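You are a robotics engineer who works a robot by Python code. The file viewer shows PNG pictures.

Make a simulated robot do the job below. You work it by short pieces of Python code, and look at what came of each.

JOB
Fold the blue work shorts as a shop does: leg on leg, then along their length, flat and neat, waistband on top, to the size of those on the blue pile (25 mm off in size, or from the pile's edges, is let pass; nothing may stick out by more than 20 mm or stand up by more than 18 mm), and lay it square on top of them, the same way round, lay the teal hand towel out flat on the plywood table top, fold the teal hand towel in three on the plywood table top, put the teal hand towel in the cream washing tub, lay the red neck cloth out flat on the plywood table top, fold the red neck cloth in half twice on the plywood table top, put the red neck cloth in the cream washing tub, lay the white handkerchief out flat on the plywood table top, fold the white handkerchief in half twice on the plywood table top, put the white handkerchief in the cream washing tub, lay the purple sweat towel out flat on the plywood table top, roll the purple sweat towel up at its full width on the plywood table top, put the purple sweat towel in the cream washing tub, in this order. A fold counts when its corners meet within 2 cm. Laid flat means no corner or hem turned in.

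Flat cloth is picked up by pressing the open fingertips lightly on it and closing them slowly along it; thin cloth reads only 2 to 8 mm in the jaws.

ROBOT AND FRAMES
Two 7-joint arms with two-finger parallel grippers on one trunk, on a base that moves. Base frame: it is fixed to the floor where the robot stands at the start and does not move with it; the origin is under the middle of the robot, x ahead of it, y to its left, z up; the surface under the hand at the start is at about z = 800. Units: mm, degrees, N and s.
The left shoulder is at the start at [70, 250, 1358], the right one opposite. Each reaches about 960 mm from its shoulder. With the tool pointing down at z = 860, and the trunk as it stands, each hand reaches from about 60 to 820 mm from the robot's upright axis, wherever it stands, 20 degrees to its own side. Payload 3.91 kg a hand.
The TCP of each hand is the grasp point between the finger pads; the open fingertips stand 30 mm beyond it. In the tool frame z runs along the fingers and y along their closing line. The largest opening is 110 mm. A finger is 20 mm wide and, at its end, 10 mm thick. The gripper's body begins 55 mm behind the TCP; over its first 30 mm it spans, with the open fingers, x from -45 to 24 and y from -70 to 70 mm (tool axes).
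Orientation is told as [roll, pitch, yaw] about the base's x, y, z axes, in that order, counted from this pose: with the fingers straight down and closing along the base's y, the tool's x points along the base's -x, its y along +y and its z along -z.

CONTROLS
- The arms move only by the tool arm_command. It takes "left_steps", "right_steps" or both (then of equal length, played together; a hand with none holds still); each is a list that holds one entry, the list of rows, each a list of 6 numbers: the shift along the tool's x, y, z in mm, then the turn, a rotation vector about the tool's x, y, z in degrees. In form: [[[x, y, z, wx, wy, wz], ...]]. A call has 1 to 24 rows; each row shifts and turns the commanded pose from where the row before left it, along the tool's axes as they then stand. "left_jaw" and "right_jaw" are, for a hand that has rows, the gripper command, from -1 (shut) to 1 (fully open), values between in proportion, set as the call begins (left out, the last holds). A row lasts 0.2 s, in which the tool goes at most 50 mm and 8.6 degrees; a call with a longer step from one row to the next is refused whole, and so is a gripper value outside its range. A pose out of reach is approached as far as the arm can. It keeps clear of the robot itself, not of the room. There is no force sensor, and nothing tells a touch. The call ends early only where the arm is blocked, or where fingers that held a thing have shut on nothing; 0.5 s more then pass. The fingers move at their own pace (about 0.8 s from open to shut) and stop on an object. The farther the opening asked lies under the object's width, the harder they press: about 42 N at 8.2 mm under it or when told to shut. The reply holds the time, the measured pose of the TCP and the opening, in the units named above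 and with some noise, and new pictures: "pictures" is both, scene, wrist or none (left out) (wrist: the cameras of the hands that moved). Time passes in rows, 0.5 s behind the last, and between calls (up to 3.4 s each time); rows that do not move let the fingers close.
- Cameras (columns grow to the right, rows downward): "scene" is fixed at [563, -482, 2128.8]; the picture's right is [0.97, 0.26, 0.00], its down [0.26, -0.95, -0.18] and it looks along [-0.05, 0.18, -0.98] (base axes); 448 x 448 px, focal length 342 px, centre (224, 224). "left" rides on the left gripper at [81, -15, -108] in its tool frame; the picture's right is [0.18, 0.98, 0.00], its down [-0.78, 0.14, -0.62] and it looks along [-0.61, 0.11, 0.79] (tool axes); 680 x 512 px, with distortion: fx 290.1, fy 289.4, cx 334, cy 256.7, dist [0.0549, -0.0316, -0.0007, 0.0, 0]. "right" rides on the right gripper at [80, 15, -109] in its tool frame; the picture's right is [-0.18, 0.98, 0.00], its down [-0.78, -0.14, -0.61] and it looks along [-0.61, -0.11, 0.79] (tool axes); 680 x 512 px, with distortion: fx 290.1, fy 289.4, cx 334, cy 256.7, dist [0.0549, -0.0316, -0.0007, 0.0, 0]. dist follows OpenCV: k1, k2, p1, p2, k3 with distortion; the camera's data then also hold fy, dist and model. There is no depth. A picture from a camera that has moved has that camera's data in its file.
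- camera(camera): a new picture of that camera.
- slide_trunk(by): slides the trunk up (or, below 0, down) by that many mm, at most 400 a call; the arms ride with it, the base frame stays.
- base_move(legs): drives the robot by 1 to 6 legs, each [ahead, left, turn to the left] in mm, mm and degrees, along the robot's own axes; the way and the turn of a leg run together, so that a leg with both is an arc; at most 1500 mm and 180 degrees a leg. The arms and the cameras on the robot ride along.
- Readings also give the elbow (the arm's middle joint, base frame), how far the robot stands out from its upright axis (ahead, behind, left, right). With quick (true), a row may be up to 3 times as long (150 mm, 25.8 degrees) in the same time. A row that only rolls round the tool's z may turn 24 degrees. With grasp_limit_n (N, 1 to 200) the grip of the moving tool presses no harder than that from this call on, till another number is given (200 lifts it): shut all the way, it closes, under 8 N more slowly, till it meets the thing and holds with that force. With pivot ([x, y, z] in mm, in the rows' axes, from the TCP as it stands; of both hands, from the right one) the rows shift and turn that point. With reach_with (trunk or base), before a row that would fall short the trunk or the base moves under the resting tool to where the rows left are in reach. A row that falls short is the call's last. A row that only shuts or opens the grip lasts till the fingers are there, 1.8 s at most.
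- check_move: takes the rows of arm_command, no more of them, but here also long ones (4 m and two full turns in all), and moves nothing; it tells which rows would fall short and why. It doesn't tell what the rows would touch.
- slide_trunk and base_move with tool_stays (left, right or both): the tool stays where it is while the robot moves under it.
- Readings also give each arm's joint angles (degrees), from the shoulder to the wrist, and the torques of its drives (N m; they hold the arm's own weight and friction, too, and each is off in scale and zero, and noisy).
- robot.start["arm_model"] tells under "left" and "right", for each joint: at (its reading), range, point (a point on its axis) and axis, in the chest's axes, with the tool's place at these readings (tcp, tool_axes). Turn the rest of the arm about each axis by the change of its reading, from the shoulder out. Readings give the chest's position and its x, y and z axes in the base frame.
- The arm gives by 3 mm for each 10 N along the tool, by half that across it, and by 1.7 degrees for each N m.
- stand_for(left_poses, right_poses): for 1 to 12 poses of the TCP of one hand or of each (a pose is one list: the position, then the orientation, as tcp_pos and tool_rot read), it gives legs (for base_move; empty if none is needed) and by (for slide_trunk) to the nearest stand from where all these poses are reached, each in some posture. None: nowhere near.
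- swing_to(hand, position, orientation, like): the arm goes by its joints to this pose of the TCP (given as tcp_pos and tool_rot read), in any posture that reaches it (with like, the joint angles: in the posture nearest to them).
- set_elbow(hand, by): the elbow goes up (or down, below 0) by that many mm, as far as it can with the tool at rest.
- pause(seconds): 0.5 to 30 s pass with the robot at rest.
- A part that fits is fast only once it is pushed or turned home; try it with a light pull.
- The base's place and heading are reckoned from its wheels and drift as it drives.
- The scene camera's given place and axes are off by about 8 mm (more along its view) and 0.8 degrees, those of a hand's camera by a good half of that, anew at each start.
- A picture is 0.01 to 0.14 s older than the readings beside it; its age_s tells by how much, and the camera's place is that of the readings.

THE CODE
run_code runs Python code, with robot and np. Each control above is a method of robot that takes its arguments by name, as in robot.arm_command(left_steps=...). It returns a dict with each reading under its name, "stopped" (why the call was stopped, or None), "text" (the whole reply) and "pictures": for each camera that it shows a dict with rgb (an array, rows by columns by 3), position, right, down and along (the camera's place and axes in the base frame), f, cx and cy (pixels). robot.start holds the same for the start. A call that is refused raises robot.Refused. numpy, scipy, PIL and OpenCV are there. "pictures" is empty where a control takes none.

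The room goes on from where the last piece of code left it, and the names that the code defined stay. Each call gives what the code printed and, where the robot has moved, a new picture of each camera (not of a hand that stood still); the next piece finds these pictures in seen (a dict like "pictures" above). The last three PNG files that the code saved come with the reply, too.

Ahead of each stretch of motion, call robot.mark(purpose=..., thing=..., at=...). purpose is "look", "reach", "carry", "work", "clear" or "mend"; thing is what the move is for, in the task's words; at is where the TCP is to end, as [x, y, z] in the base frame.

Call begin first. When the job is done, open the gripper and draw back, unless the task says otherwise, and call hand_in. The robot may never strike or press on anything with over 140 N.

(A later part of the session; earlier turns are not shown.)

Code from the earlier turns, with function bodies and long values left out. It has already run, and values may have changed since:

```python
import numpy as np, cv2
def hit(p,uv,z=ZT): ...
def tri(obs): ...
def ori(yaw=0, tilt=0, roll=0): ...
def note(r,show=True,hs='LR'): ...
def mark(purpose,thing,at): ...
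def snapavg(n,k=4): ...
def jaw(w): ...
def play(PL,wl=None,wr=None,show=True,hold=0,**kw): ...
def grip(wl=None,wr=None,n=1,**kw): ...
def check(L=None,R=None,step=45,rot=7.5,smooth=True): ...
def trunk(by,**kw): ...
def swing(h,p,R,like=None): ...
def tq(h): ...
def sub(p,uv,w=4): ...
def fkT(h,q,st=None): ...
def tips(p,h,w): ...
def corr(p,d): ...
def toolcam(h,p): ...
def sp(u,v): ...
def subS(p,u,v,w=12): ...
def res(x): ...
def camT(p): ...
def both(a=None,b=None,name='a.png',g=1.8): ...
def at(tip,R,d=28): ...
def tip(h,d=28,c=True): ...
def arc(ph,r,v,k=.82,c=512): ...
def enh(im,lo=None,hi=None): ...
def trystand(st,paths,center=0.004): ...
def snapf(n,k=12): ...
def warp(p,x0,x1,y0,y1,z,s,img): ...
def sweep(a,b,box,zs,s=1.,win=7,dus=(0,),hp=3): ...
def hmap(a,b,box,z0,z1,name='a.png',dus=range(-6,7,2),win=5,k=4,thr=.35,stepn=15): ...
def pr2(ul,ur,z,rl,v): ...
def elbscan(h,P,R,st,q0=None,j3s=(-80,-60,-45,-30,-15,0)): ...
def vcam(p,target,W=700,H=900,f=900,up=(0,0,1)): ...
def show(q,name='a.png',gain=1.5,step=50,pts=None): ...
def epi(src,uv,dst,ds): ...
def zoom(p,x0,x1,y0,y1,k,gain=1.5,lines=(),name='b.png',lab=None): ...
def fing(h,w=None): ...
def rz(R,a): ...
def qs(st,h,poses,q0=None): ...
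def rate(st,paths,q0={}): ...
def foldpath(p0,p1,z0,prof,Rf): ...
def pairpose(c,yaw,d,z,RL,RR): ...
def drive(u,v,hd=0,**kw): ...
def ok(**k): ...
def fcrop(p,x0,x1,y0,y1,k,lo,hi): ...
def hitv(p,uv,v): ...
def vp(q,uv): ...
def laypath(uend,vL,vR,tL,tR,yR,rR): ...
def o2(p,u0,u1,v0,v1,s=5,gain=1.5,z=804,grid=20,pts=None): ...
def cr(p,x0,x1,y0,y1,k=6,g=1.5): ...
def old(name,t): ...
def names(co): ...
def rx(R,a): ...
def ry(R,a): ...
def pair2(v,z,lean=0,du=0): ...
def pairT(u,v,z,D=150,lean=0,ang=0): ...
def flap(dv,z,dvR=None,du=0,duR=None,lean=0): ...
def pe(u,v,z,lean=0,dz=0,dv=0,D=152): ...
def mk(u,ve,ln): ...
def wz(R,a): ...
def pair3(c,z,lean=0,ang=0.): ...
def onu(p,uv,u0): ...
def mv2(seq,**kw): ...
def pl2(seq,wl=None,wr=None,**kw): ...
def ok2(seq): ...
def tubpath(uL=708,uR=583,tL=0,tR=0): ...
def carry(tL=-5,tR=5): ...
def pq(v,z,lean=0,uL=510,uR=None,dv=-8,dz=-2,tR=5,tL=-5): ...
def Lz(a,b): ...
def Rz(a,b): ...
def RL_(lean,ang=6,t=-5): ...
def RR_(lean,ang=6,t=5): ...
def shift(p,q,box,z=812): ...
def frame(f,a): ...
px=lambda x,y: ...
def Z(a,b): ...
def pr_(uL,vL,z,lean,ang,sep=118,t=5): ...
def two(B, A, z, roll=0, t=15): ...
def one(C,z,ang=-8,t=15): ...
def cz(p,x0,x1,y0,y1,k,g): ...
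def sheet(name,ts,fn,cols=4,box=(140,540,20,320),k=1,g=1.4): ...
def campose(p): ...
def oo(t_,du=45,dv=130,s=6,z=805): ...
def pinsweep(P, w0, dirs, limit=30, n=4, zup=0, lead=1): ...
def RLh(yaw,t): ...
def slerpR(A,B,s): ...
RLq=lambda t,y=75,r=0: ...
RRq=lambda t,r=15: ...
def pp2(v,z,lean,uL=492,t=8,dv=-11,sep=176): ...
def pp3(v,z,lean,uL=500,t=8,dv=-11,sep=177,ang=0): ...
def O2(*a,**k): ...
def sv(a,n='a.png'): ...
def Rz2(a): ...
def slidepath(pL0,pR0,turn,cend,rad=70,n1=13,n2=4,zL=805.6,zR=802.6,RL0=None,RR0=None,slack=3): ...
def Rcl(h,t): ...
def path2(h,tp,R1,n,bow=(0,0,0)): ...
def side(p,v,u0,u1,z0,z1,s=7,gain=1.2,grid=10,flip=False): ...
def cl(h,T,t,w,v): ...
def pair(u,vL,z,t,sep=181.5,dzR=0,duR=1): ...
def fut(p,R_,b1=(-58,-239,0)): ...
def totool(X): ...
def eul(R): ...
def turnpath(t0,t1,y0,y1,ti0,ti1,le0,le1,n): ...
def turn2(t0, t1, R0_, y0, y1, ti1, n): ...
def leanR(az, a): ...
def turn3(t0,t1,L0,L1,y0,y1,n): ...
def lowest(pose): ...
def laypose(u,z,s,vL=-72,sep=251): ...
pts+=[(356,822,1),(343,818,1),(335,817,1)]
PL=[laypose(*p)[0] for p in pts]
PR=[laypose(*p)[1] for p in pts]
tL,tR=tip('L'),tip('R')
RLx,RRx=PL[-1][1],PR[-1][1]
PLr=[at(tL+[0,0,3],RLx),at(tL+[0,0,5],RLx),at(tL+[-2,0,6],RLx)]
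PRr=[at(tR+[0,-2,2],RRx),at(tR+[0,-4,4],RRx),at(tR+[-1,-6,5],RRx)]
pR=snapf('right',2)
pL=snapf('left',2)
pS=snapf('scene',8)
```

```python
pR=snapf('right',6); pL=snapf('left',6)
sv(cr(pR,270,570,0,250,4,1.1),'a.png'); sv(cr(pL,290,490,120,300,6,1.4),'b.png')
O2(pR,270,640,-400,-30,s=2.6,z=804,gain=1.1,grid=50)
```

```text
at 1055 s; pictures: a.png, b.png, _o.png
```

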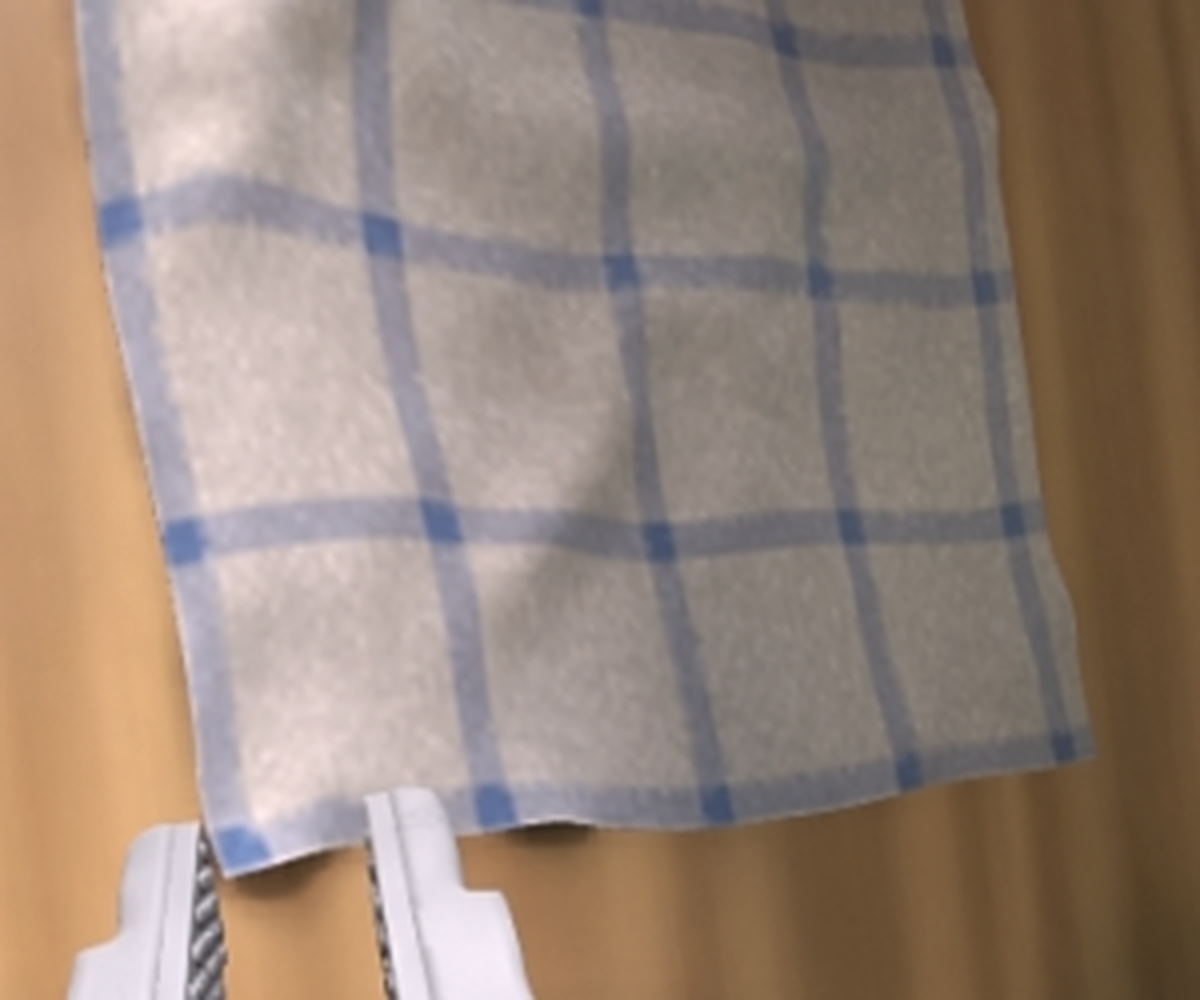

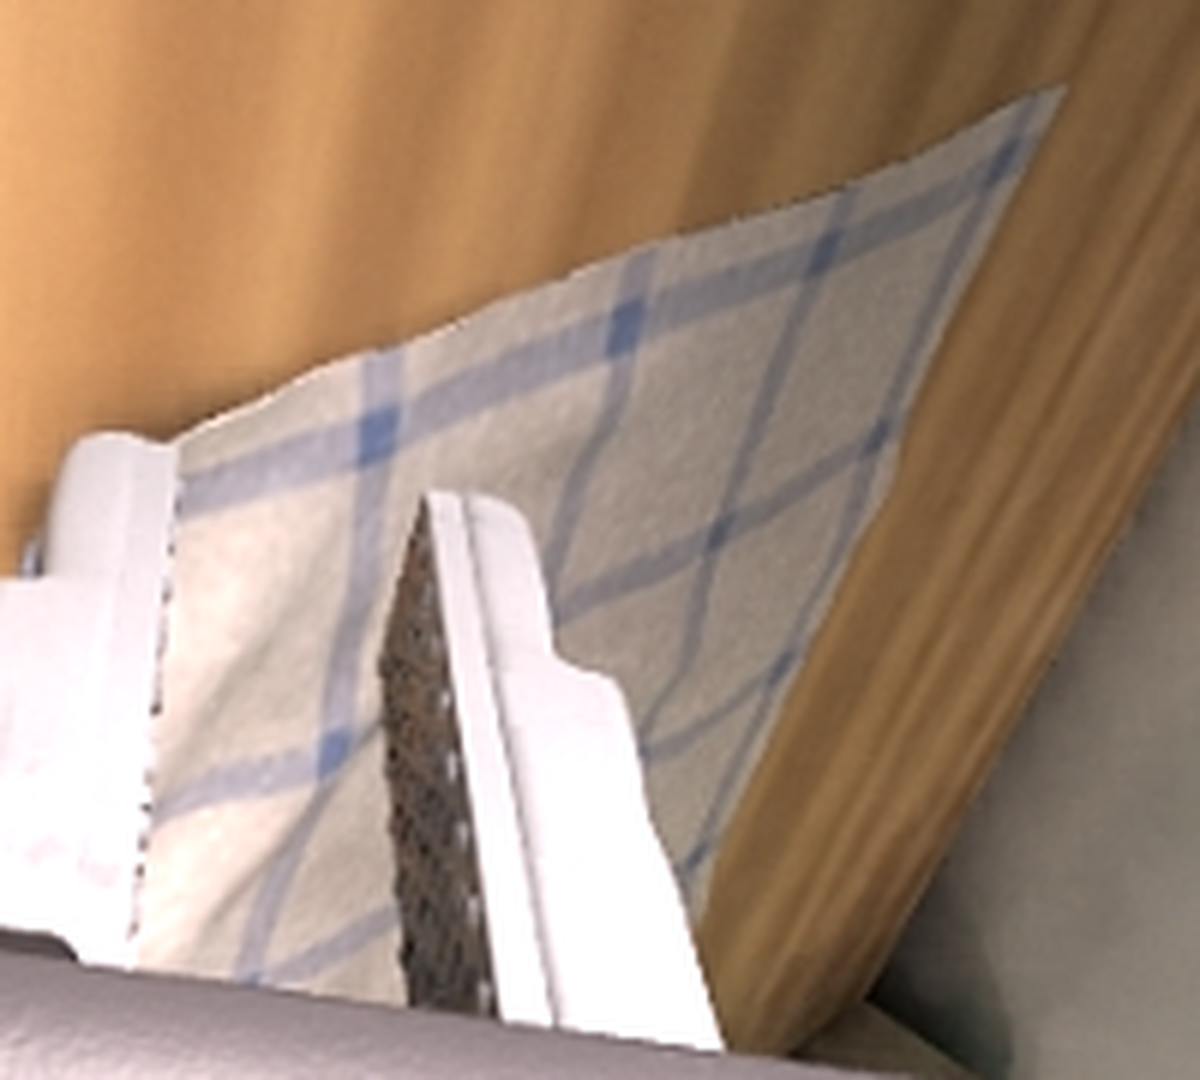

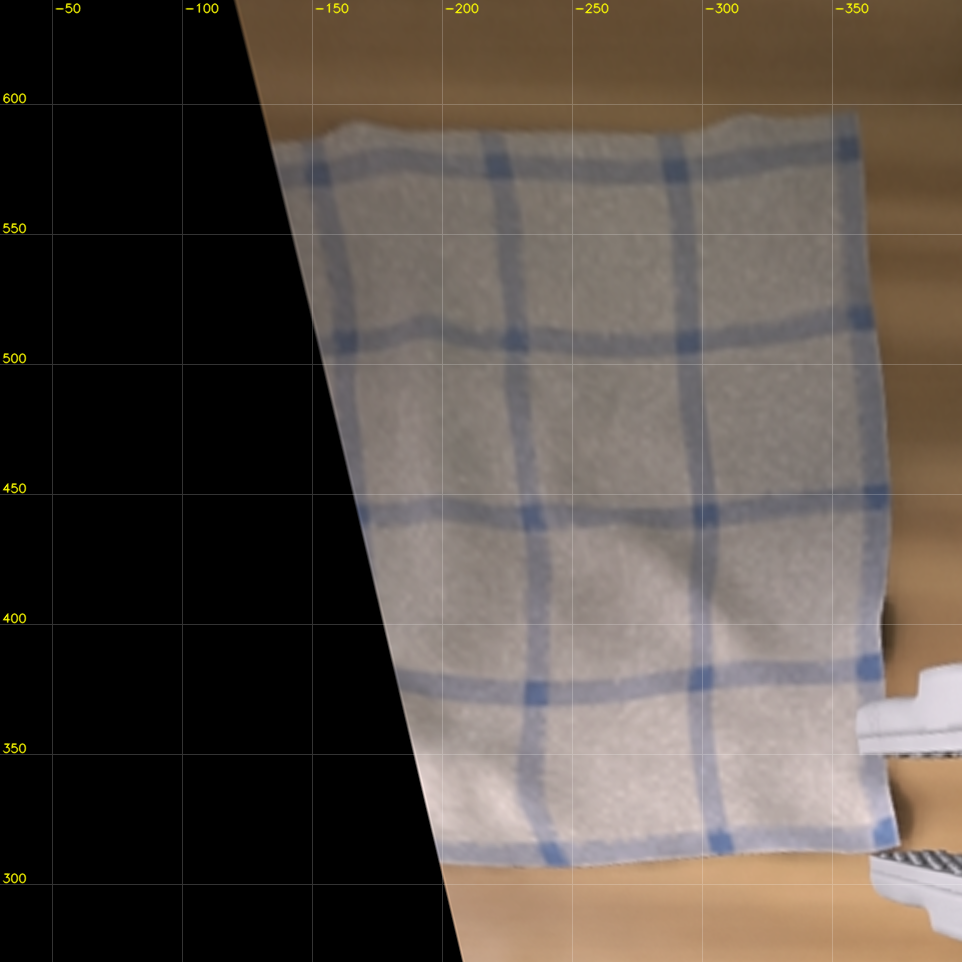

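```python
def fp(cu,cv,z,ang,sep,lean=0,t=0,dzR=0):
    d=np.array([np.cos(np.radians(ang)),np.sin(np.radians(ang)),0]); c=np.array([cu,cv,z])
    RLx=wz(ry(rx(ori(-180,0,0),lean),0),ang); RRx=wz(rx(ori(0,0,0),lean),ang)
    return at(c+d*sep/2,RLx),at(c-d*sep/2+[0,0,dzR],RRx)
a,b=fp(452,-222,865,3,262)
print(eul(a[1]),eul(b[1]))
PL=path2('L',a[0]+a[1][:,2]*28,a[1],18,bow=(0,30,40)); PR=path2('R',b[0]+b[1][:,2]*28,b[1],18,bow=(0,0,20))
seq=[fp(452,-222,z,3,262) for z in (830,805,850,900,950,975)]+[fp(452,v,z,0,262,lean) for v,z,lean in [(-260,975,0),(-300,970,0),(-300,955,0),(-260,945,-5),(-220,930,-12),(-190,900,-20),(-160,870,-28),(-130,840,-36),(-100,818,-42),(-80,817,-45)]]
print(ok(L=PL+[s[0] for s in seq],R=PR+[s[1] for s in seq]))
```

```text
(array([ 0.,  0., -1.]), array([1. , 0.1, 0. ])) (array([ 0.,  0., -1.]), array([-1. , -0.1,  0. ]))
27 rows: left hand would fall short: row 24 (row 24: joint 7 at its end (1 is at the shoulder); short by 17.0 mm and 3.0 degrees; another posture of the arm reaches the last pose; with reach_with the robot looks for a place from which the rows are in reach)
right hand would fall short: row 23, 24 (row 23: the arm would meet the robot's body; short by 14.0 mm and 2.0 degrees; no clear posture reaches the last pose from here; it does with the base 0.0 mm ahead and 100.0 to the left; it does with the tool turned by [30.0, -4.0, 0.0] degrees about the base axes; with reach_with the robot looks for a place from which the rows are in reach)
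False
at 1055 s; pictures: scene
```

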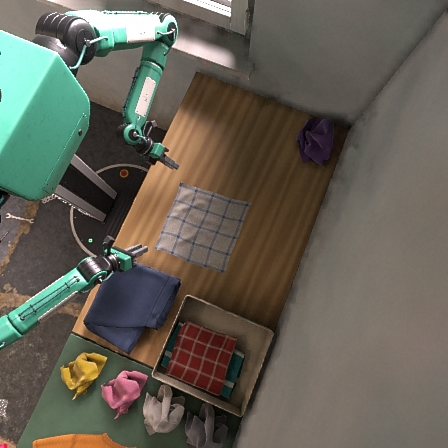

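```python
def fp(cu,cv,z,ang,sep,lean=0,yL=0,yR=0,dzR=0,dzL=0):
    # left hand near, right hand far
    d=np.array([np.cos(np.radians(ang)),np.sin(np.radians(ang)),0]); c=np.array([cu,cv,z])
    RLx=wz(rx(ori(yL,0,0),lean),ang); RRx=wz(rx(ori(yR,0,0),lean),ang)
    return at(c-d*sep/2+[0,0,dzL],RLx),at(c+d*sep/2+[0,0,dzR],RRx)
a,b=fp(452,-222,865,3,262)
PL=path2('L',a[0]+a[1][:,2]*28,a[1],18,bow=(0,30,40)); PR=path2('R',b[0]+b[1][:,2]*28,b[1],18,bow=(0,-30,40))
for sh in (0,-60):
    seq=[fp(452,-222,z,3,262) for z in (830,805,850,900,950,975)]+[fp(452,v+sh,z,0,262,lean) for v,z,lean in [(-260,975,0),(-300,970,0),(-300,955,0),(-260,945,-5),(-220,930,-12),(-190,900,-20),(-160,870,-28),(-130,840,-36),(-100,818,-42),(-80,817,-42)]]
    print(ok(L=PL+[s[0] for s in seq],R=PR+[s[1] for s in seq]))
```

```text
28 rows: right hand would fall short: row 22, 23, 24 (row 22: the arm would meet the robot's body; short by 37.0 mm and 6.0 degrees; no clear posture reaches the last pose from here; it does with the base 71.0 mm ahead and 71.0 to the left and the trunk moved by -300.0; with reach_with the robot looks for a place from which the rows are in reach)
False
29 rows: right hand would fall short: row 22, 23, 24 (row 22: the arm would meet the robot's body; short by 4.0 mm and 1.0 degrees; no clear posture reaches the last pose from here; it does with the base 71.0 mm ahead and 71.0 to the left and the trunk moved by -150.0; with reach_with the robot looks for a place from which the rows are in reach)
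False
at 1055 s; pictures: scene
```

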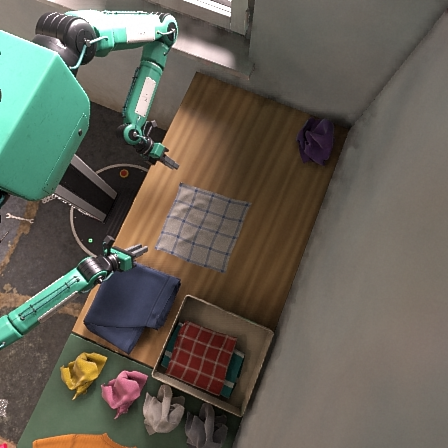

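```python
def sp(cu,cv,z,ang,sep,lean=0,yR=-90,dzR=0,out=0,duR=0):
    # hands side by side, closing along u; lean>0: fingers point back to the robot
    d=np.array([-np.sin(np.radians(ang)),np.cos(np.radians(ang)),0]); c=np.array([cu,cv,z])
    RLx=wz(ry(rx(ori(-90,0,0),-out),lean),ang); RRx=wz(ry(rx(ori(yR,0,0),out),lean),ang)
    return at(c+d*sep/2,RLx),at(c-d*sep/2+[duR,0,dzR],RRx)
a,b=sp(454,-219,862,3,266)
PL=path2('L',a[0]+a[1][:,2]*28,a[1],10,bow=(0,0,15)); PR=path2('R',b[0]+b[1][:,2]*28,b[1],10,bow=(0,0,15))
seq=[sp(u,-219,z,3,266) for u,z in ((454,830),(454,805),(454,850),(440,900),(420,950),(405,965))]+[sp(u,-219,z,0,266,lean) for u,z,lean in [(410,945,0),(440,930,3),(480,920,8),(510,895,15),(540,865,22),(565,840,29),(585,820,36),(605,817,42)]]
print(ok(L=PL+[s[0] for s in seq],R=PR+[s[1] for s in seq]))
```

```text
19 rows: left hand would fall short: row 18, 19 (row 18: the arm is stretched; short by 9.0 mm and 2.0 degrees; the last pose is in reach with the trunk moved by -200.0 mm; with reach_with the robot looks for a place from which the rows are in reach)
right hand would fall short: row 18, 19 (row 18: the arm is stretched; short by 18.0 mm and 4.0 degrees; the last pose is in reach with the trunk moved by -250.0 mm; with reach_with the robot looks for a place from which the rows are in reach)
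False
at 1055 s; pictures: scene
```

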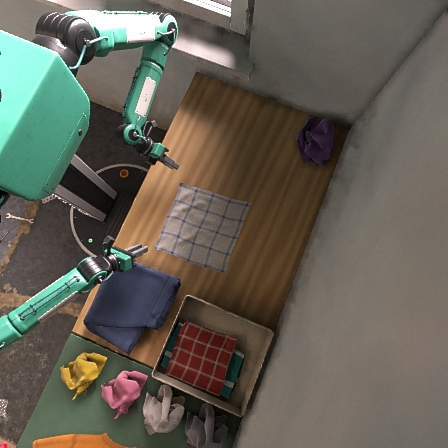

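```python
seq=[sp(u,-219,z,3,266) for u,z in ((454,830),(454,805),(454,850),(430,900),(380,950),(335,965))]+[sp(u-70,-219,z,0,266,lean) for u,z,lean in [(410,945,0),(440,930,3),(480,920,8),(510,895,15),(540,865,22),(565,840,29),(585,820,36),(605,817,40)]]
if ok(L=PL+[s[0] for s in seq],R=PR+[s[1] for s in seq]):
    mark('reach','white handkerchief',[448,-86,803])
    play({'L':PL,'R':PR},44,44)
    pR=snapf('right',6); pL=snapf('left',6); pS=snapf('scene',6)
    A=O2(pL,270,640,-260,-10,s=2.6,z=804,gain=1.1,grid=50); sv(A,'a.png')
    B=O2(pR,270,640,-420,-170,s=2.6,z=804,gain=1.1,grid=50); sv(B,'b.png')
```

```text
20 rows: right hand would fall short: row 20 (row 20: the arm is stretched; short by 6.0 mm and 1.0 degrees; the last pose is in reach with the trunk moved by -50.0 mm; with reach_with the robot looks for a place from which the rows are in reach)
at 1055 s; pictures: scene
```

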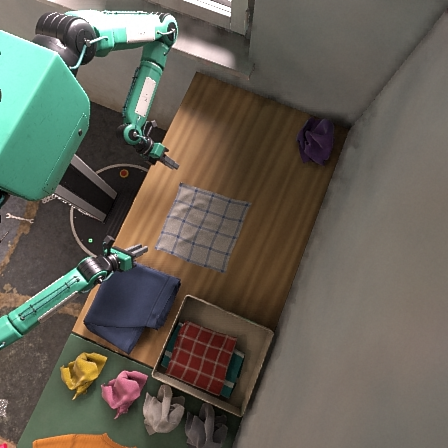

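```python
seq=[sp(u,-219,z,3,266) for u,z in ((454,830),(454,805),(454,850),(430,900),(370,950),(305,965))]+[sp(u-100,-219,z,0,266,lean) for u,z,lean in [(410,945,0),(440,930,3),(480,920,8),(510,895,15),(540,865,22),(565,840,29),(585,820,36),(605,817,40)]]
if ok(L=PL+[s[0] for s in seq],R=PR+[s[1] for s in seq]):
    mark('reach','white handkerchief',[448,-86,803])
    play({'L':PL,'R':PR},44,44)
    pR=snapf('right',6); pL=snapf('left',6); pS=snapf('scene',6)
    A=O2(pL,270,640,-260,-10,s=2.6,z=804,gain=1.1,grid=50); sv(A,'a.png')
    B=O2(pR,270,640,-420,-170,s=2.6,z=804,gain=1.1,grid=50); sv(B,'b.png')
```

```text
20 rows: every row is in reach
L t 1057.8 [447.8 -86.9 888.9] [-87.3  -0.1   0. ] err [ 0.7 -0.7 -1.1] 0.3 w 43.5 q [ 42  36 -70 100  51 -86 -27] elb [ 246.  224. 1119.]
R t 1057.8 [ 461.6 -353.2  888.9] [-86.8  -0.2  -0.2] err [ 0.7 -1.3 -1.1] 0.3 w 43.8 q [ 44  28 -71  95  50 -88 147] elb [ 260. -666. 1109.]
at 1058 s; pictures: scene, right, left, a.png, _o.png, b.png
```

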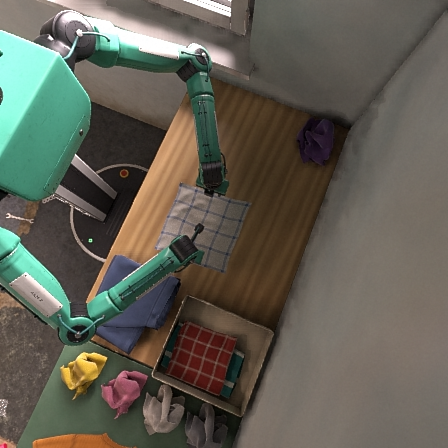

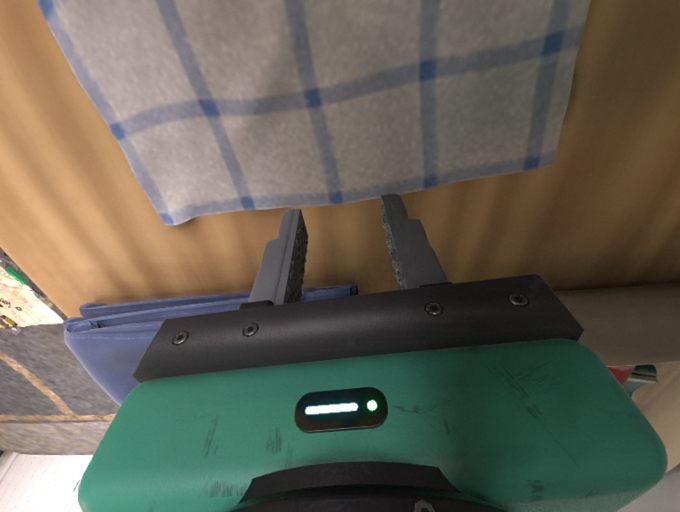

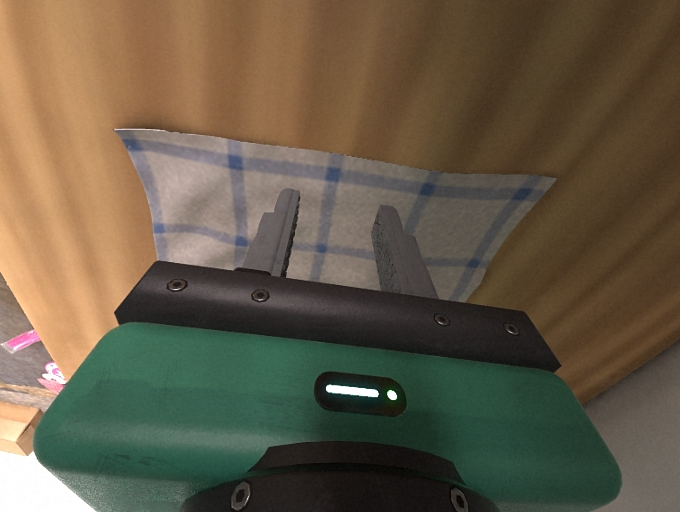

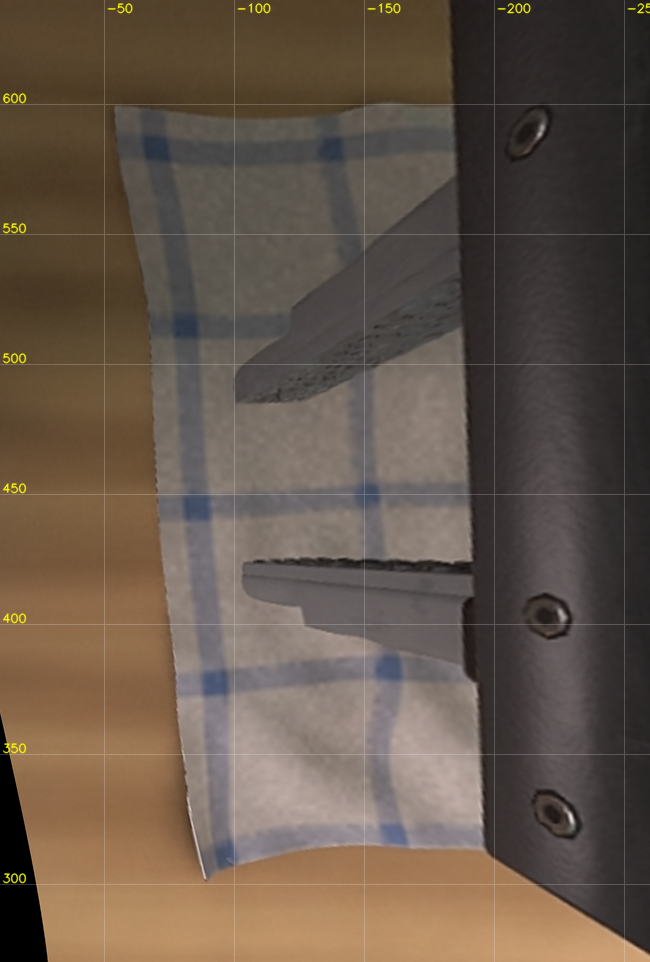

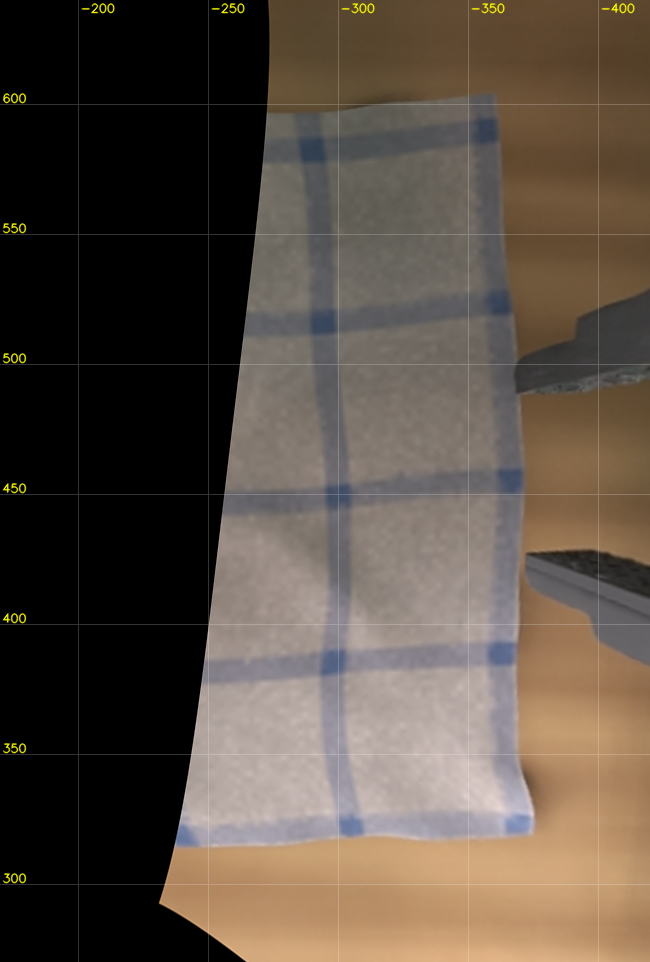

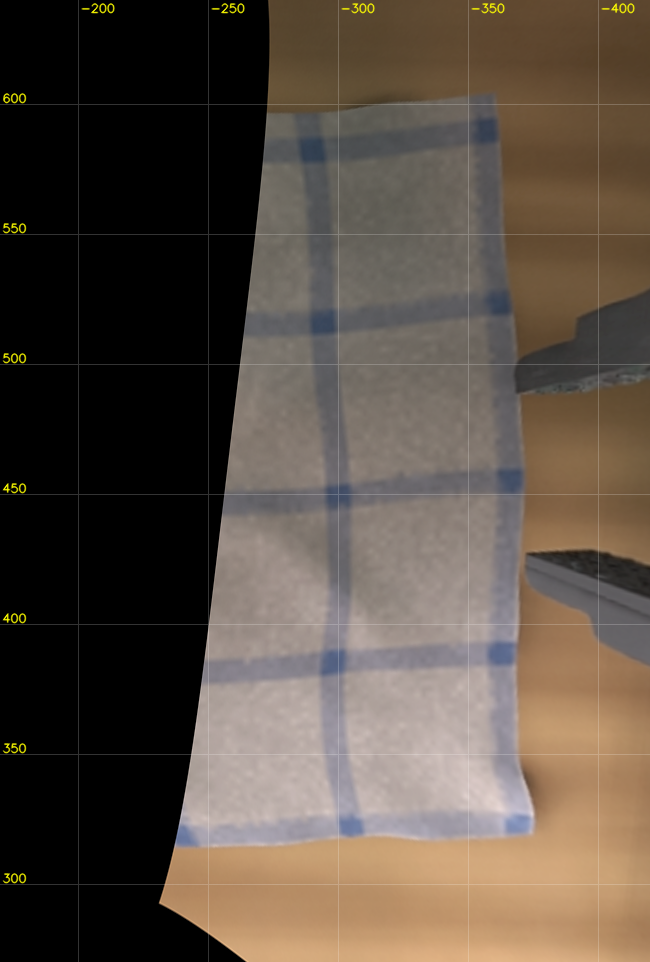

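```python
RLp=ori(-86.5,0,0); RRp=ori(-87,0,0)
tl=np.array([450,-86.5,802.5]); tr=np.array([459.3,-355,801.2])
PL=[at(tl+[0,0,dz],RLp) for dz in (45,24,10,3,0,0)]; PR=[at(tr+[0,0,dz],RRp) for dz in (45,24,10,3,0,0)]
if ok(L=PL,R=PR):
    play({'L':PL,'R':PR})
    pR=snapf('right',2); pL=snapf('left',2)
    sv(cr(pL,220,460,100,300,4,1.2),'a.png'); sv(cr(pR,220,460,100,300,4,1.2),'b.png')
    print(tip('L',c=False),tip('R',c=False))
```

```text
2 rows: every row is in reach
L t 1059.1 [451.4 -87.3 833.5] [-86.7  -0.1   0.3] err [ 1.4 -0.8  3. ] 0.4 w 43.5 q [ 39  33 -72  93  48 -80 -30] elb [ 240.  209. 1100.]
R t 1059.1 [ 459.6 -355.9  832.2] [-86.9  -0.2   0.2] err [ 0.3 -0.9  3. ] 0.3 w 43.8 q [ 41  27 -73  88  47 -81 145] elb [ 251. -657. 1093.]
[451.5 -87.3 805.5] [ 459.7 -355.8  804.2]
at 1059 s; pictures: scene, right, left, a.png, b.png
```

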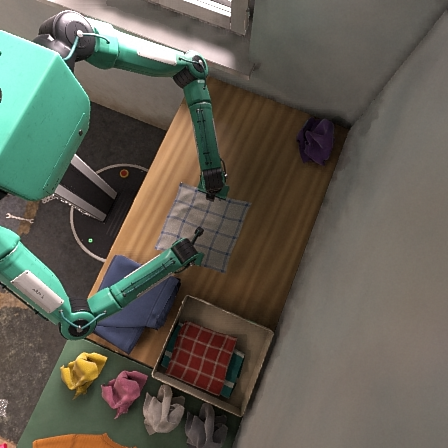

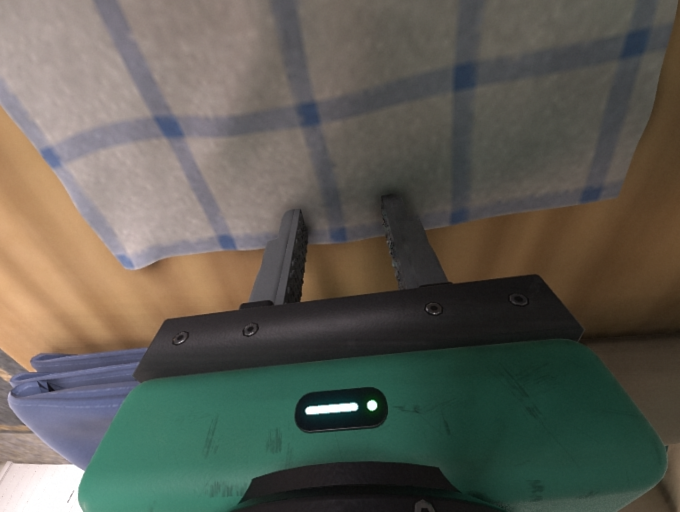

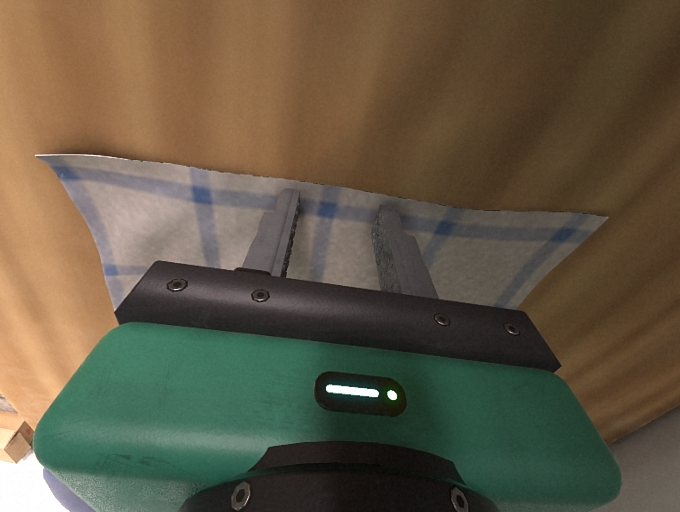

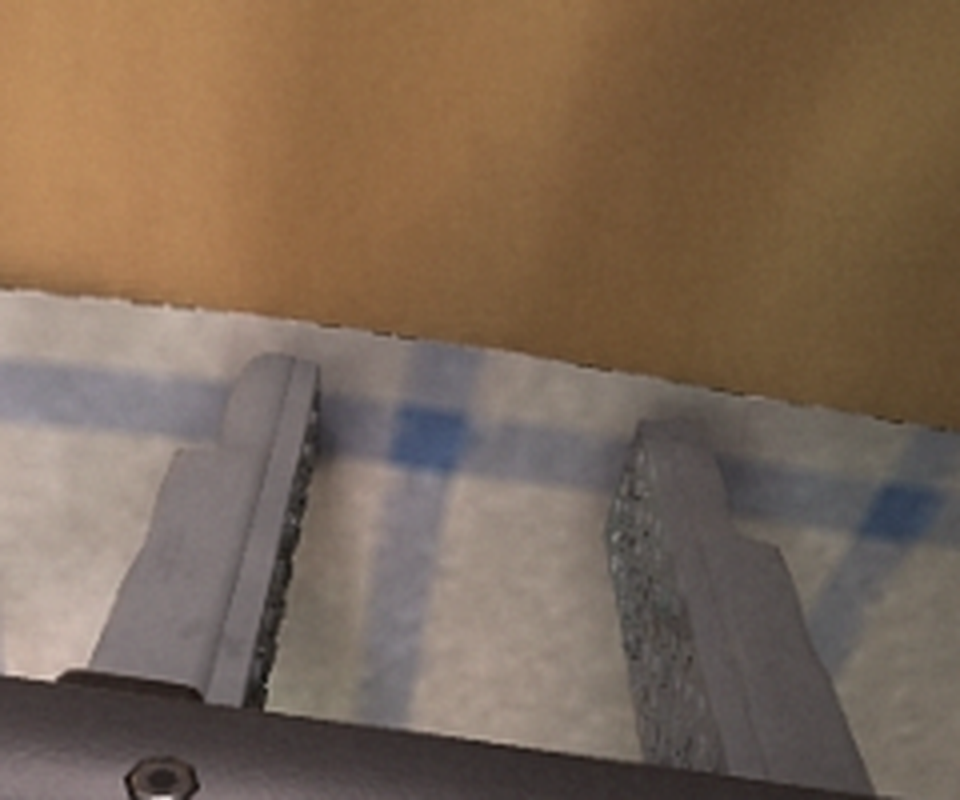

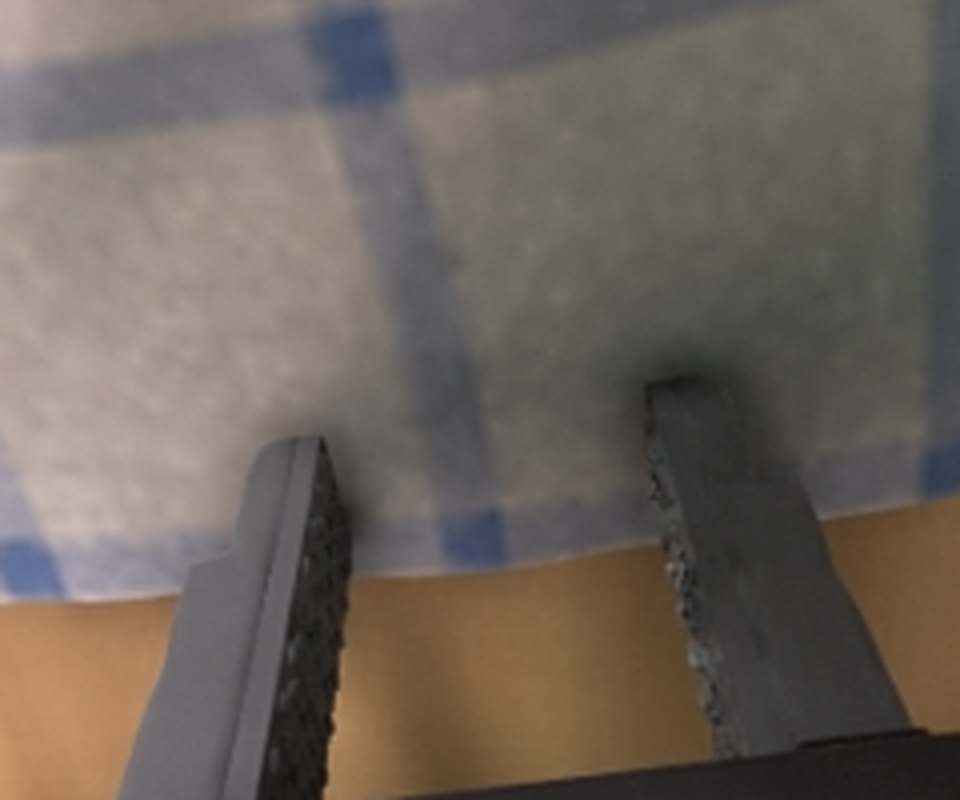

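```python
grip(wl=0,wr=0,n=5,grasp_limit_n=35)
mark('work','white handkerchief',[505,-86,817])
PL=[at(tl+[0,0,dz],RLp) for dz in (5,14,28)]; PR=[at(tr+[0,0,dz],RRp) for dz in (5,14,28)]
play({'L':PL,'R':PR})
pR=snapf('right',2); pL=snapf('left',2)
sv(cr(pL,120,560,60,300,2.6,1.2),'a.png'); sv(cr(pR,120,560,60,300,2.6,1.2),'b.png')
```

```text
L t 1061.5 [451.7 -87.7 833.5] [-86.8   0.2   0.1] err [ 1.7 -1.2  3. ] 0.4 w 1.9 q [ 39  33 -71  93  48 -80 -30] elb [ 240.  209. 1100.]
R t 1061.5 [ 460.4 -355.1  832.3] [-86.9  -0.    0.1] err [ 1.1 -0.1  3.1] 0.1 w 1.9 q [ 41  27 -73  88  47 -81 145] elb [ 252. -655. 1093.]
L t 1063.2 [450.8 -88.1 858.4] [-86.8   0.2   0. ] err [ 0.8 -1.6 -0.1] 0.4 w 1.9 q [ 40  34 -70  96  49 -83 -28] elb [ 242.  215. 1107.]
R t 1063.2 [ 459.8 -356.1  856.3] [-86.9  -0.   -0.2] err [ 0.5 -1.1 -0.9] 0.2 w 1.9 q [ 42  28 -72  92  48 -84 146] elb [ 254. -662. 1099.]
Traceback (most recent call last):
  File "code504", line 6, in <module>
    sv(cr(pL,120,560,60,300,2.6,1.2),'a.png'); sv(cr(pR,120,560,60,300,2.6,1.2),'b.png')
       ~~^^^^^^^^^^^^^^^^^^^^^^^^^^^
  File "code184", line 7, in cr
    def cr(p,x0,x1,y0,y1,k=6,g=1.5): return np.array(Image.fromarray(np.clip(p['rgb']*g,0,255).astype(np.uint8)[y0:y1,x0:x1]).resize(((x1-x0)*k,(y1-y0)*k),Image.LANCZOS))
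                                                     ~~~~~~~~~~~~~~~~~~~~~~~~~~~~~~~~~~~~~~~~~~~~~~~~~~~~~~~~~~~~~~~~~~~~~~~~~~~~~~~^^^^^^^^^^^^^^^^^^^^^^^^^^^^^^^^^^^^^
TypeError: 'float' object cannot be interpreted as an integer
at 1063 s; pictures: scene, right, left
```

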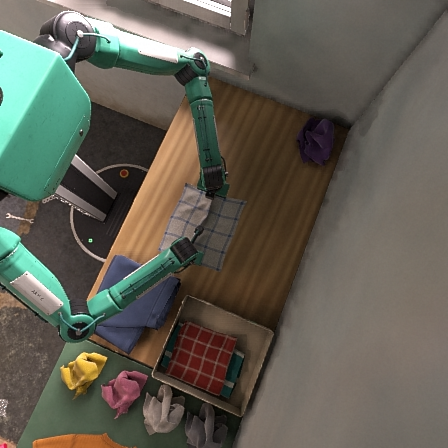

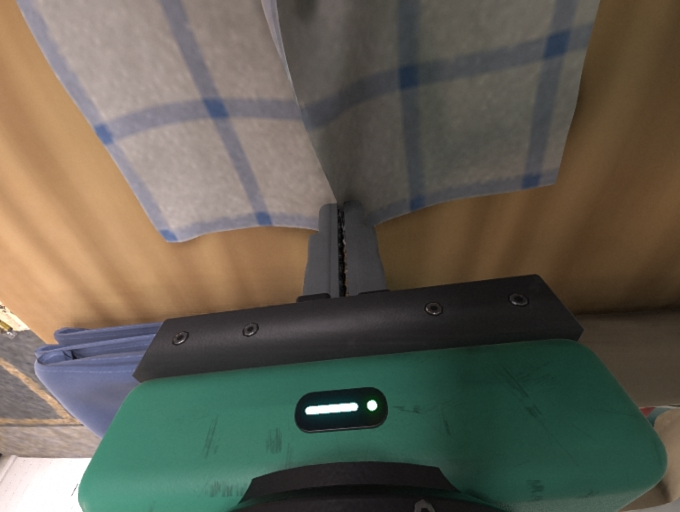

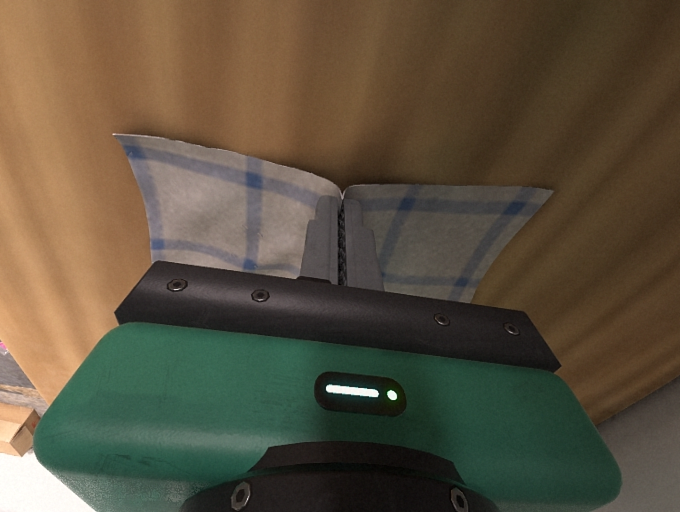

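```python
cv=-220.7
pts=[(454.5,845,2),(454,865,2),(452,888,2),(447,912,2),(438,934,1.6),(423,952,1.2),(402,963,.8),(378,968,.5),(353,969,.2),(331,968,0),(315,966,0),(306,963,0),(303,960,0)]
seq=[sp(u,cv,z,a,270,dzR=-1.3) for u,z,a in pts]
PL=[s[0] for s in seq]; PR=[s[1] for s in seq]
if ok(L=PL,R=PR):
    play({'L':PL,'R':PR}); note(robot.pause(seconds=0.8),False)
pR=snapf('right',2); pL=snapf('left',2); pS=snapf('scene',4)
sv(cr(pL,240,440,20,240,5,1.4),'a.png'); sv(cr(pR,200,480,0,260,4,1.4),'b.png'); sv(cr(pS,120,220,150,270,8,1.2),'c.png')
```

```text
6 rows: every row is in reach
L t 1066.3 [303.1 -87.4 987.1] [-90.2  -0.    0.2] err [ 0.1 -1.7 -0.9] 0.3 w 1.9 q [ 39  44 -70 131  51 -98 -11] elb [ 214.  270. 1136.]
R t 1066.3 [ 303.6 -357.7  985.8] [-89.9  -0.1  -0.1] err [ 0.6 -2.  -0.9] 0.2 w 1.9 q [  40   36  -71  128   50 -102  170] elb [ 223. -715. 1113.]
at 1067 s; pictures: scene, right, left, a.png, b.png, c.png
```

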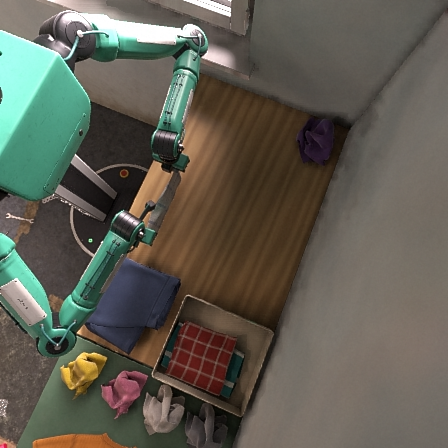

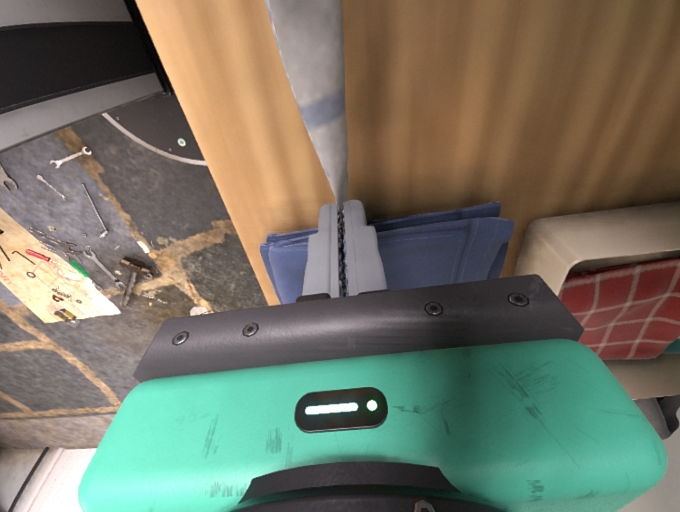

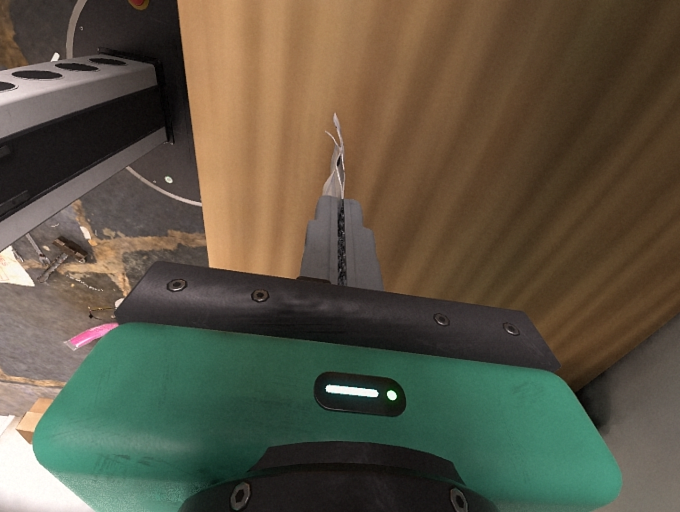

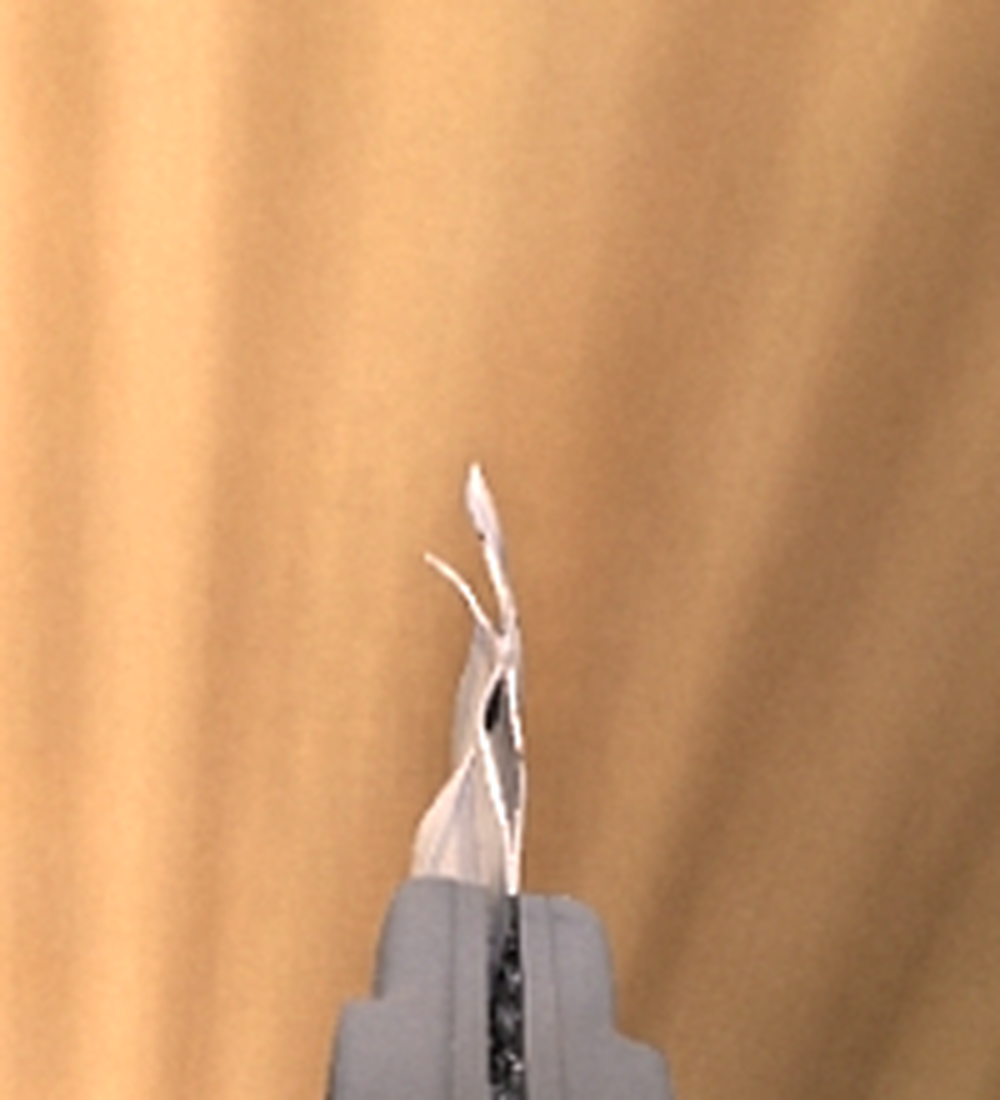

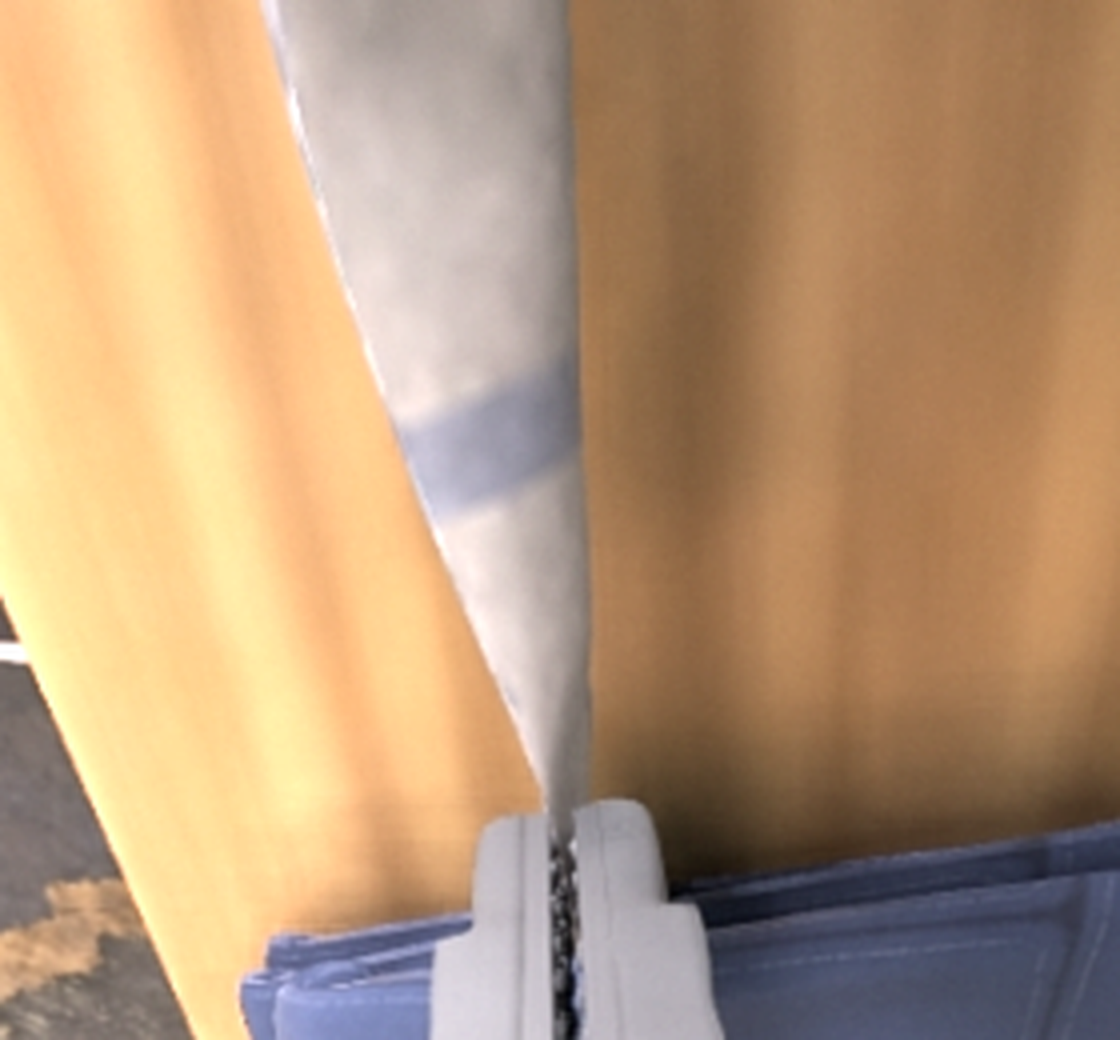

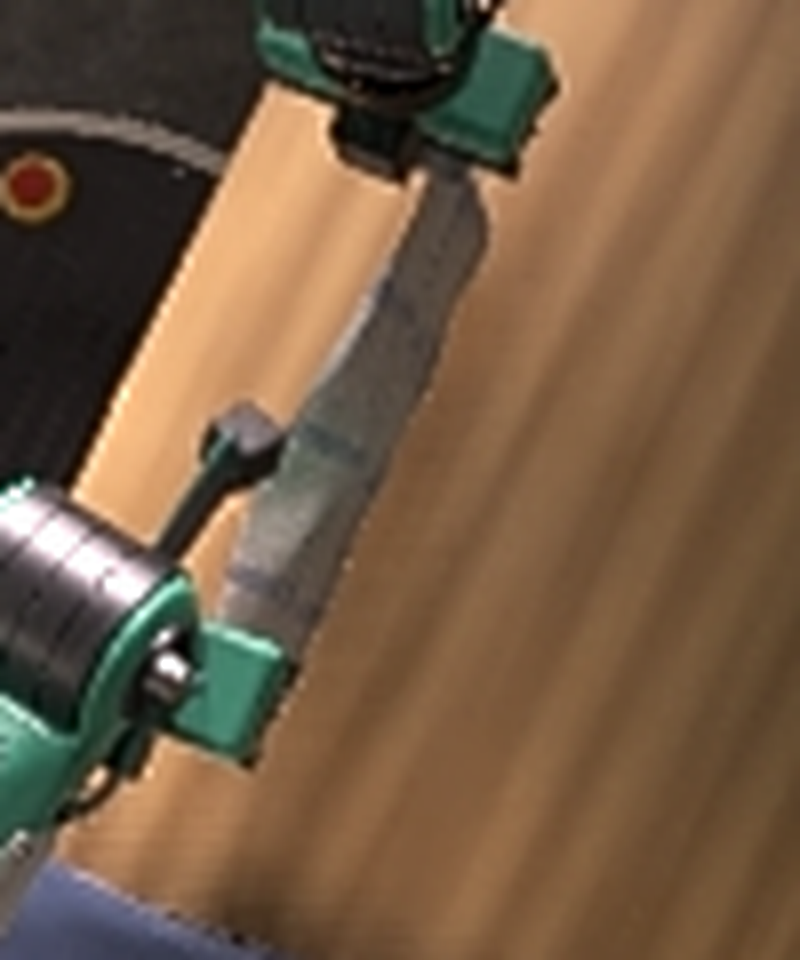

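```python
for z in (822,830,840): print(hit(pL,(335,113),z),hit(pL,(325.5,131),z))
print(tip('L',c=False),tip('R',c=False))
```

```text
[298.  -63.6 822. ] [292.1 -79.6 822. ]
[297.7 -62.  830. ] [292.  -77.5 830. ]
[297.3 -59.9 840. ] [291.8 -74.9 840. ]
[303.3 -87.3 959.2] [ 303.6 -357.7  957.9]
at 1067 s; pictures: none, as the robot has not moved
```

```python
pts=[(304,951,0),(309,942,0),(321,936,0),(338,931,2),(356,926,5),(374,920,8),(391,911,12),(406,898,16),(420,884,20),(434,870,24),(448,856,28),(462,842,32),(476,829,36),(489,820,39),(499,816,40),(505,815,40)]
seq=[sp(u,cv,z,0,270,lean,dzR=-1.5) for u,z,lean in pts]
PL=[s[0] for s in seq]; PR=[s[1] for s in seq]
if ok(L=PL,R=PR):
    play({'L':PL,'R':PR})
pR=snapf('right',3); pL=snapf('left',3); pS=snapf('scene',6)
sv(O2(pS,300,600,-420,-20,s=2.6,z=805,gain=1.3,grid=50),'c.png')
```

```text
7 rows: every row is in reach
L t 1071.7 [524.  -87.2 835.9] [-90.   -0.  -39.8] err [ 1.  -1.5 -0.5] 0.2 w 1.9 q [  52   11  -70   39   76 -104  -62] elb [ 334.   62. 1129.]
R t 1071.7 [ 522.7 -356.8  833.8] [-89.8  -0.1 -39.9] err [-0.3 -1.1 -1.1] 0.2 w 1.9 q [  53    4  -69   32   73 -104  116] elb [ 332. -501. 1131.]
at 1072 s; pictures: scene, right, left, _o.png, c.png
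```

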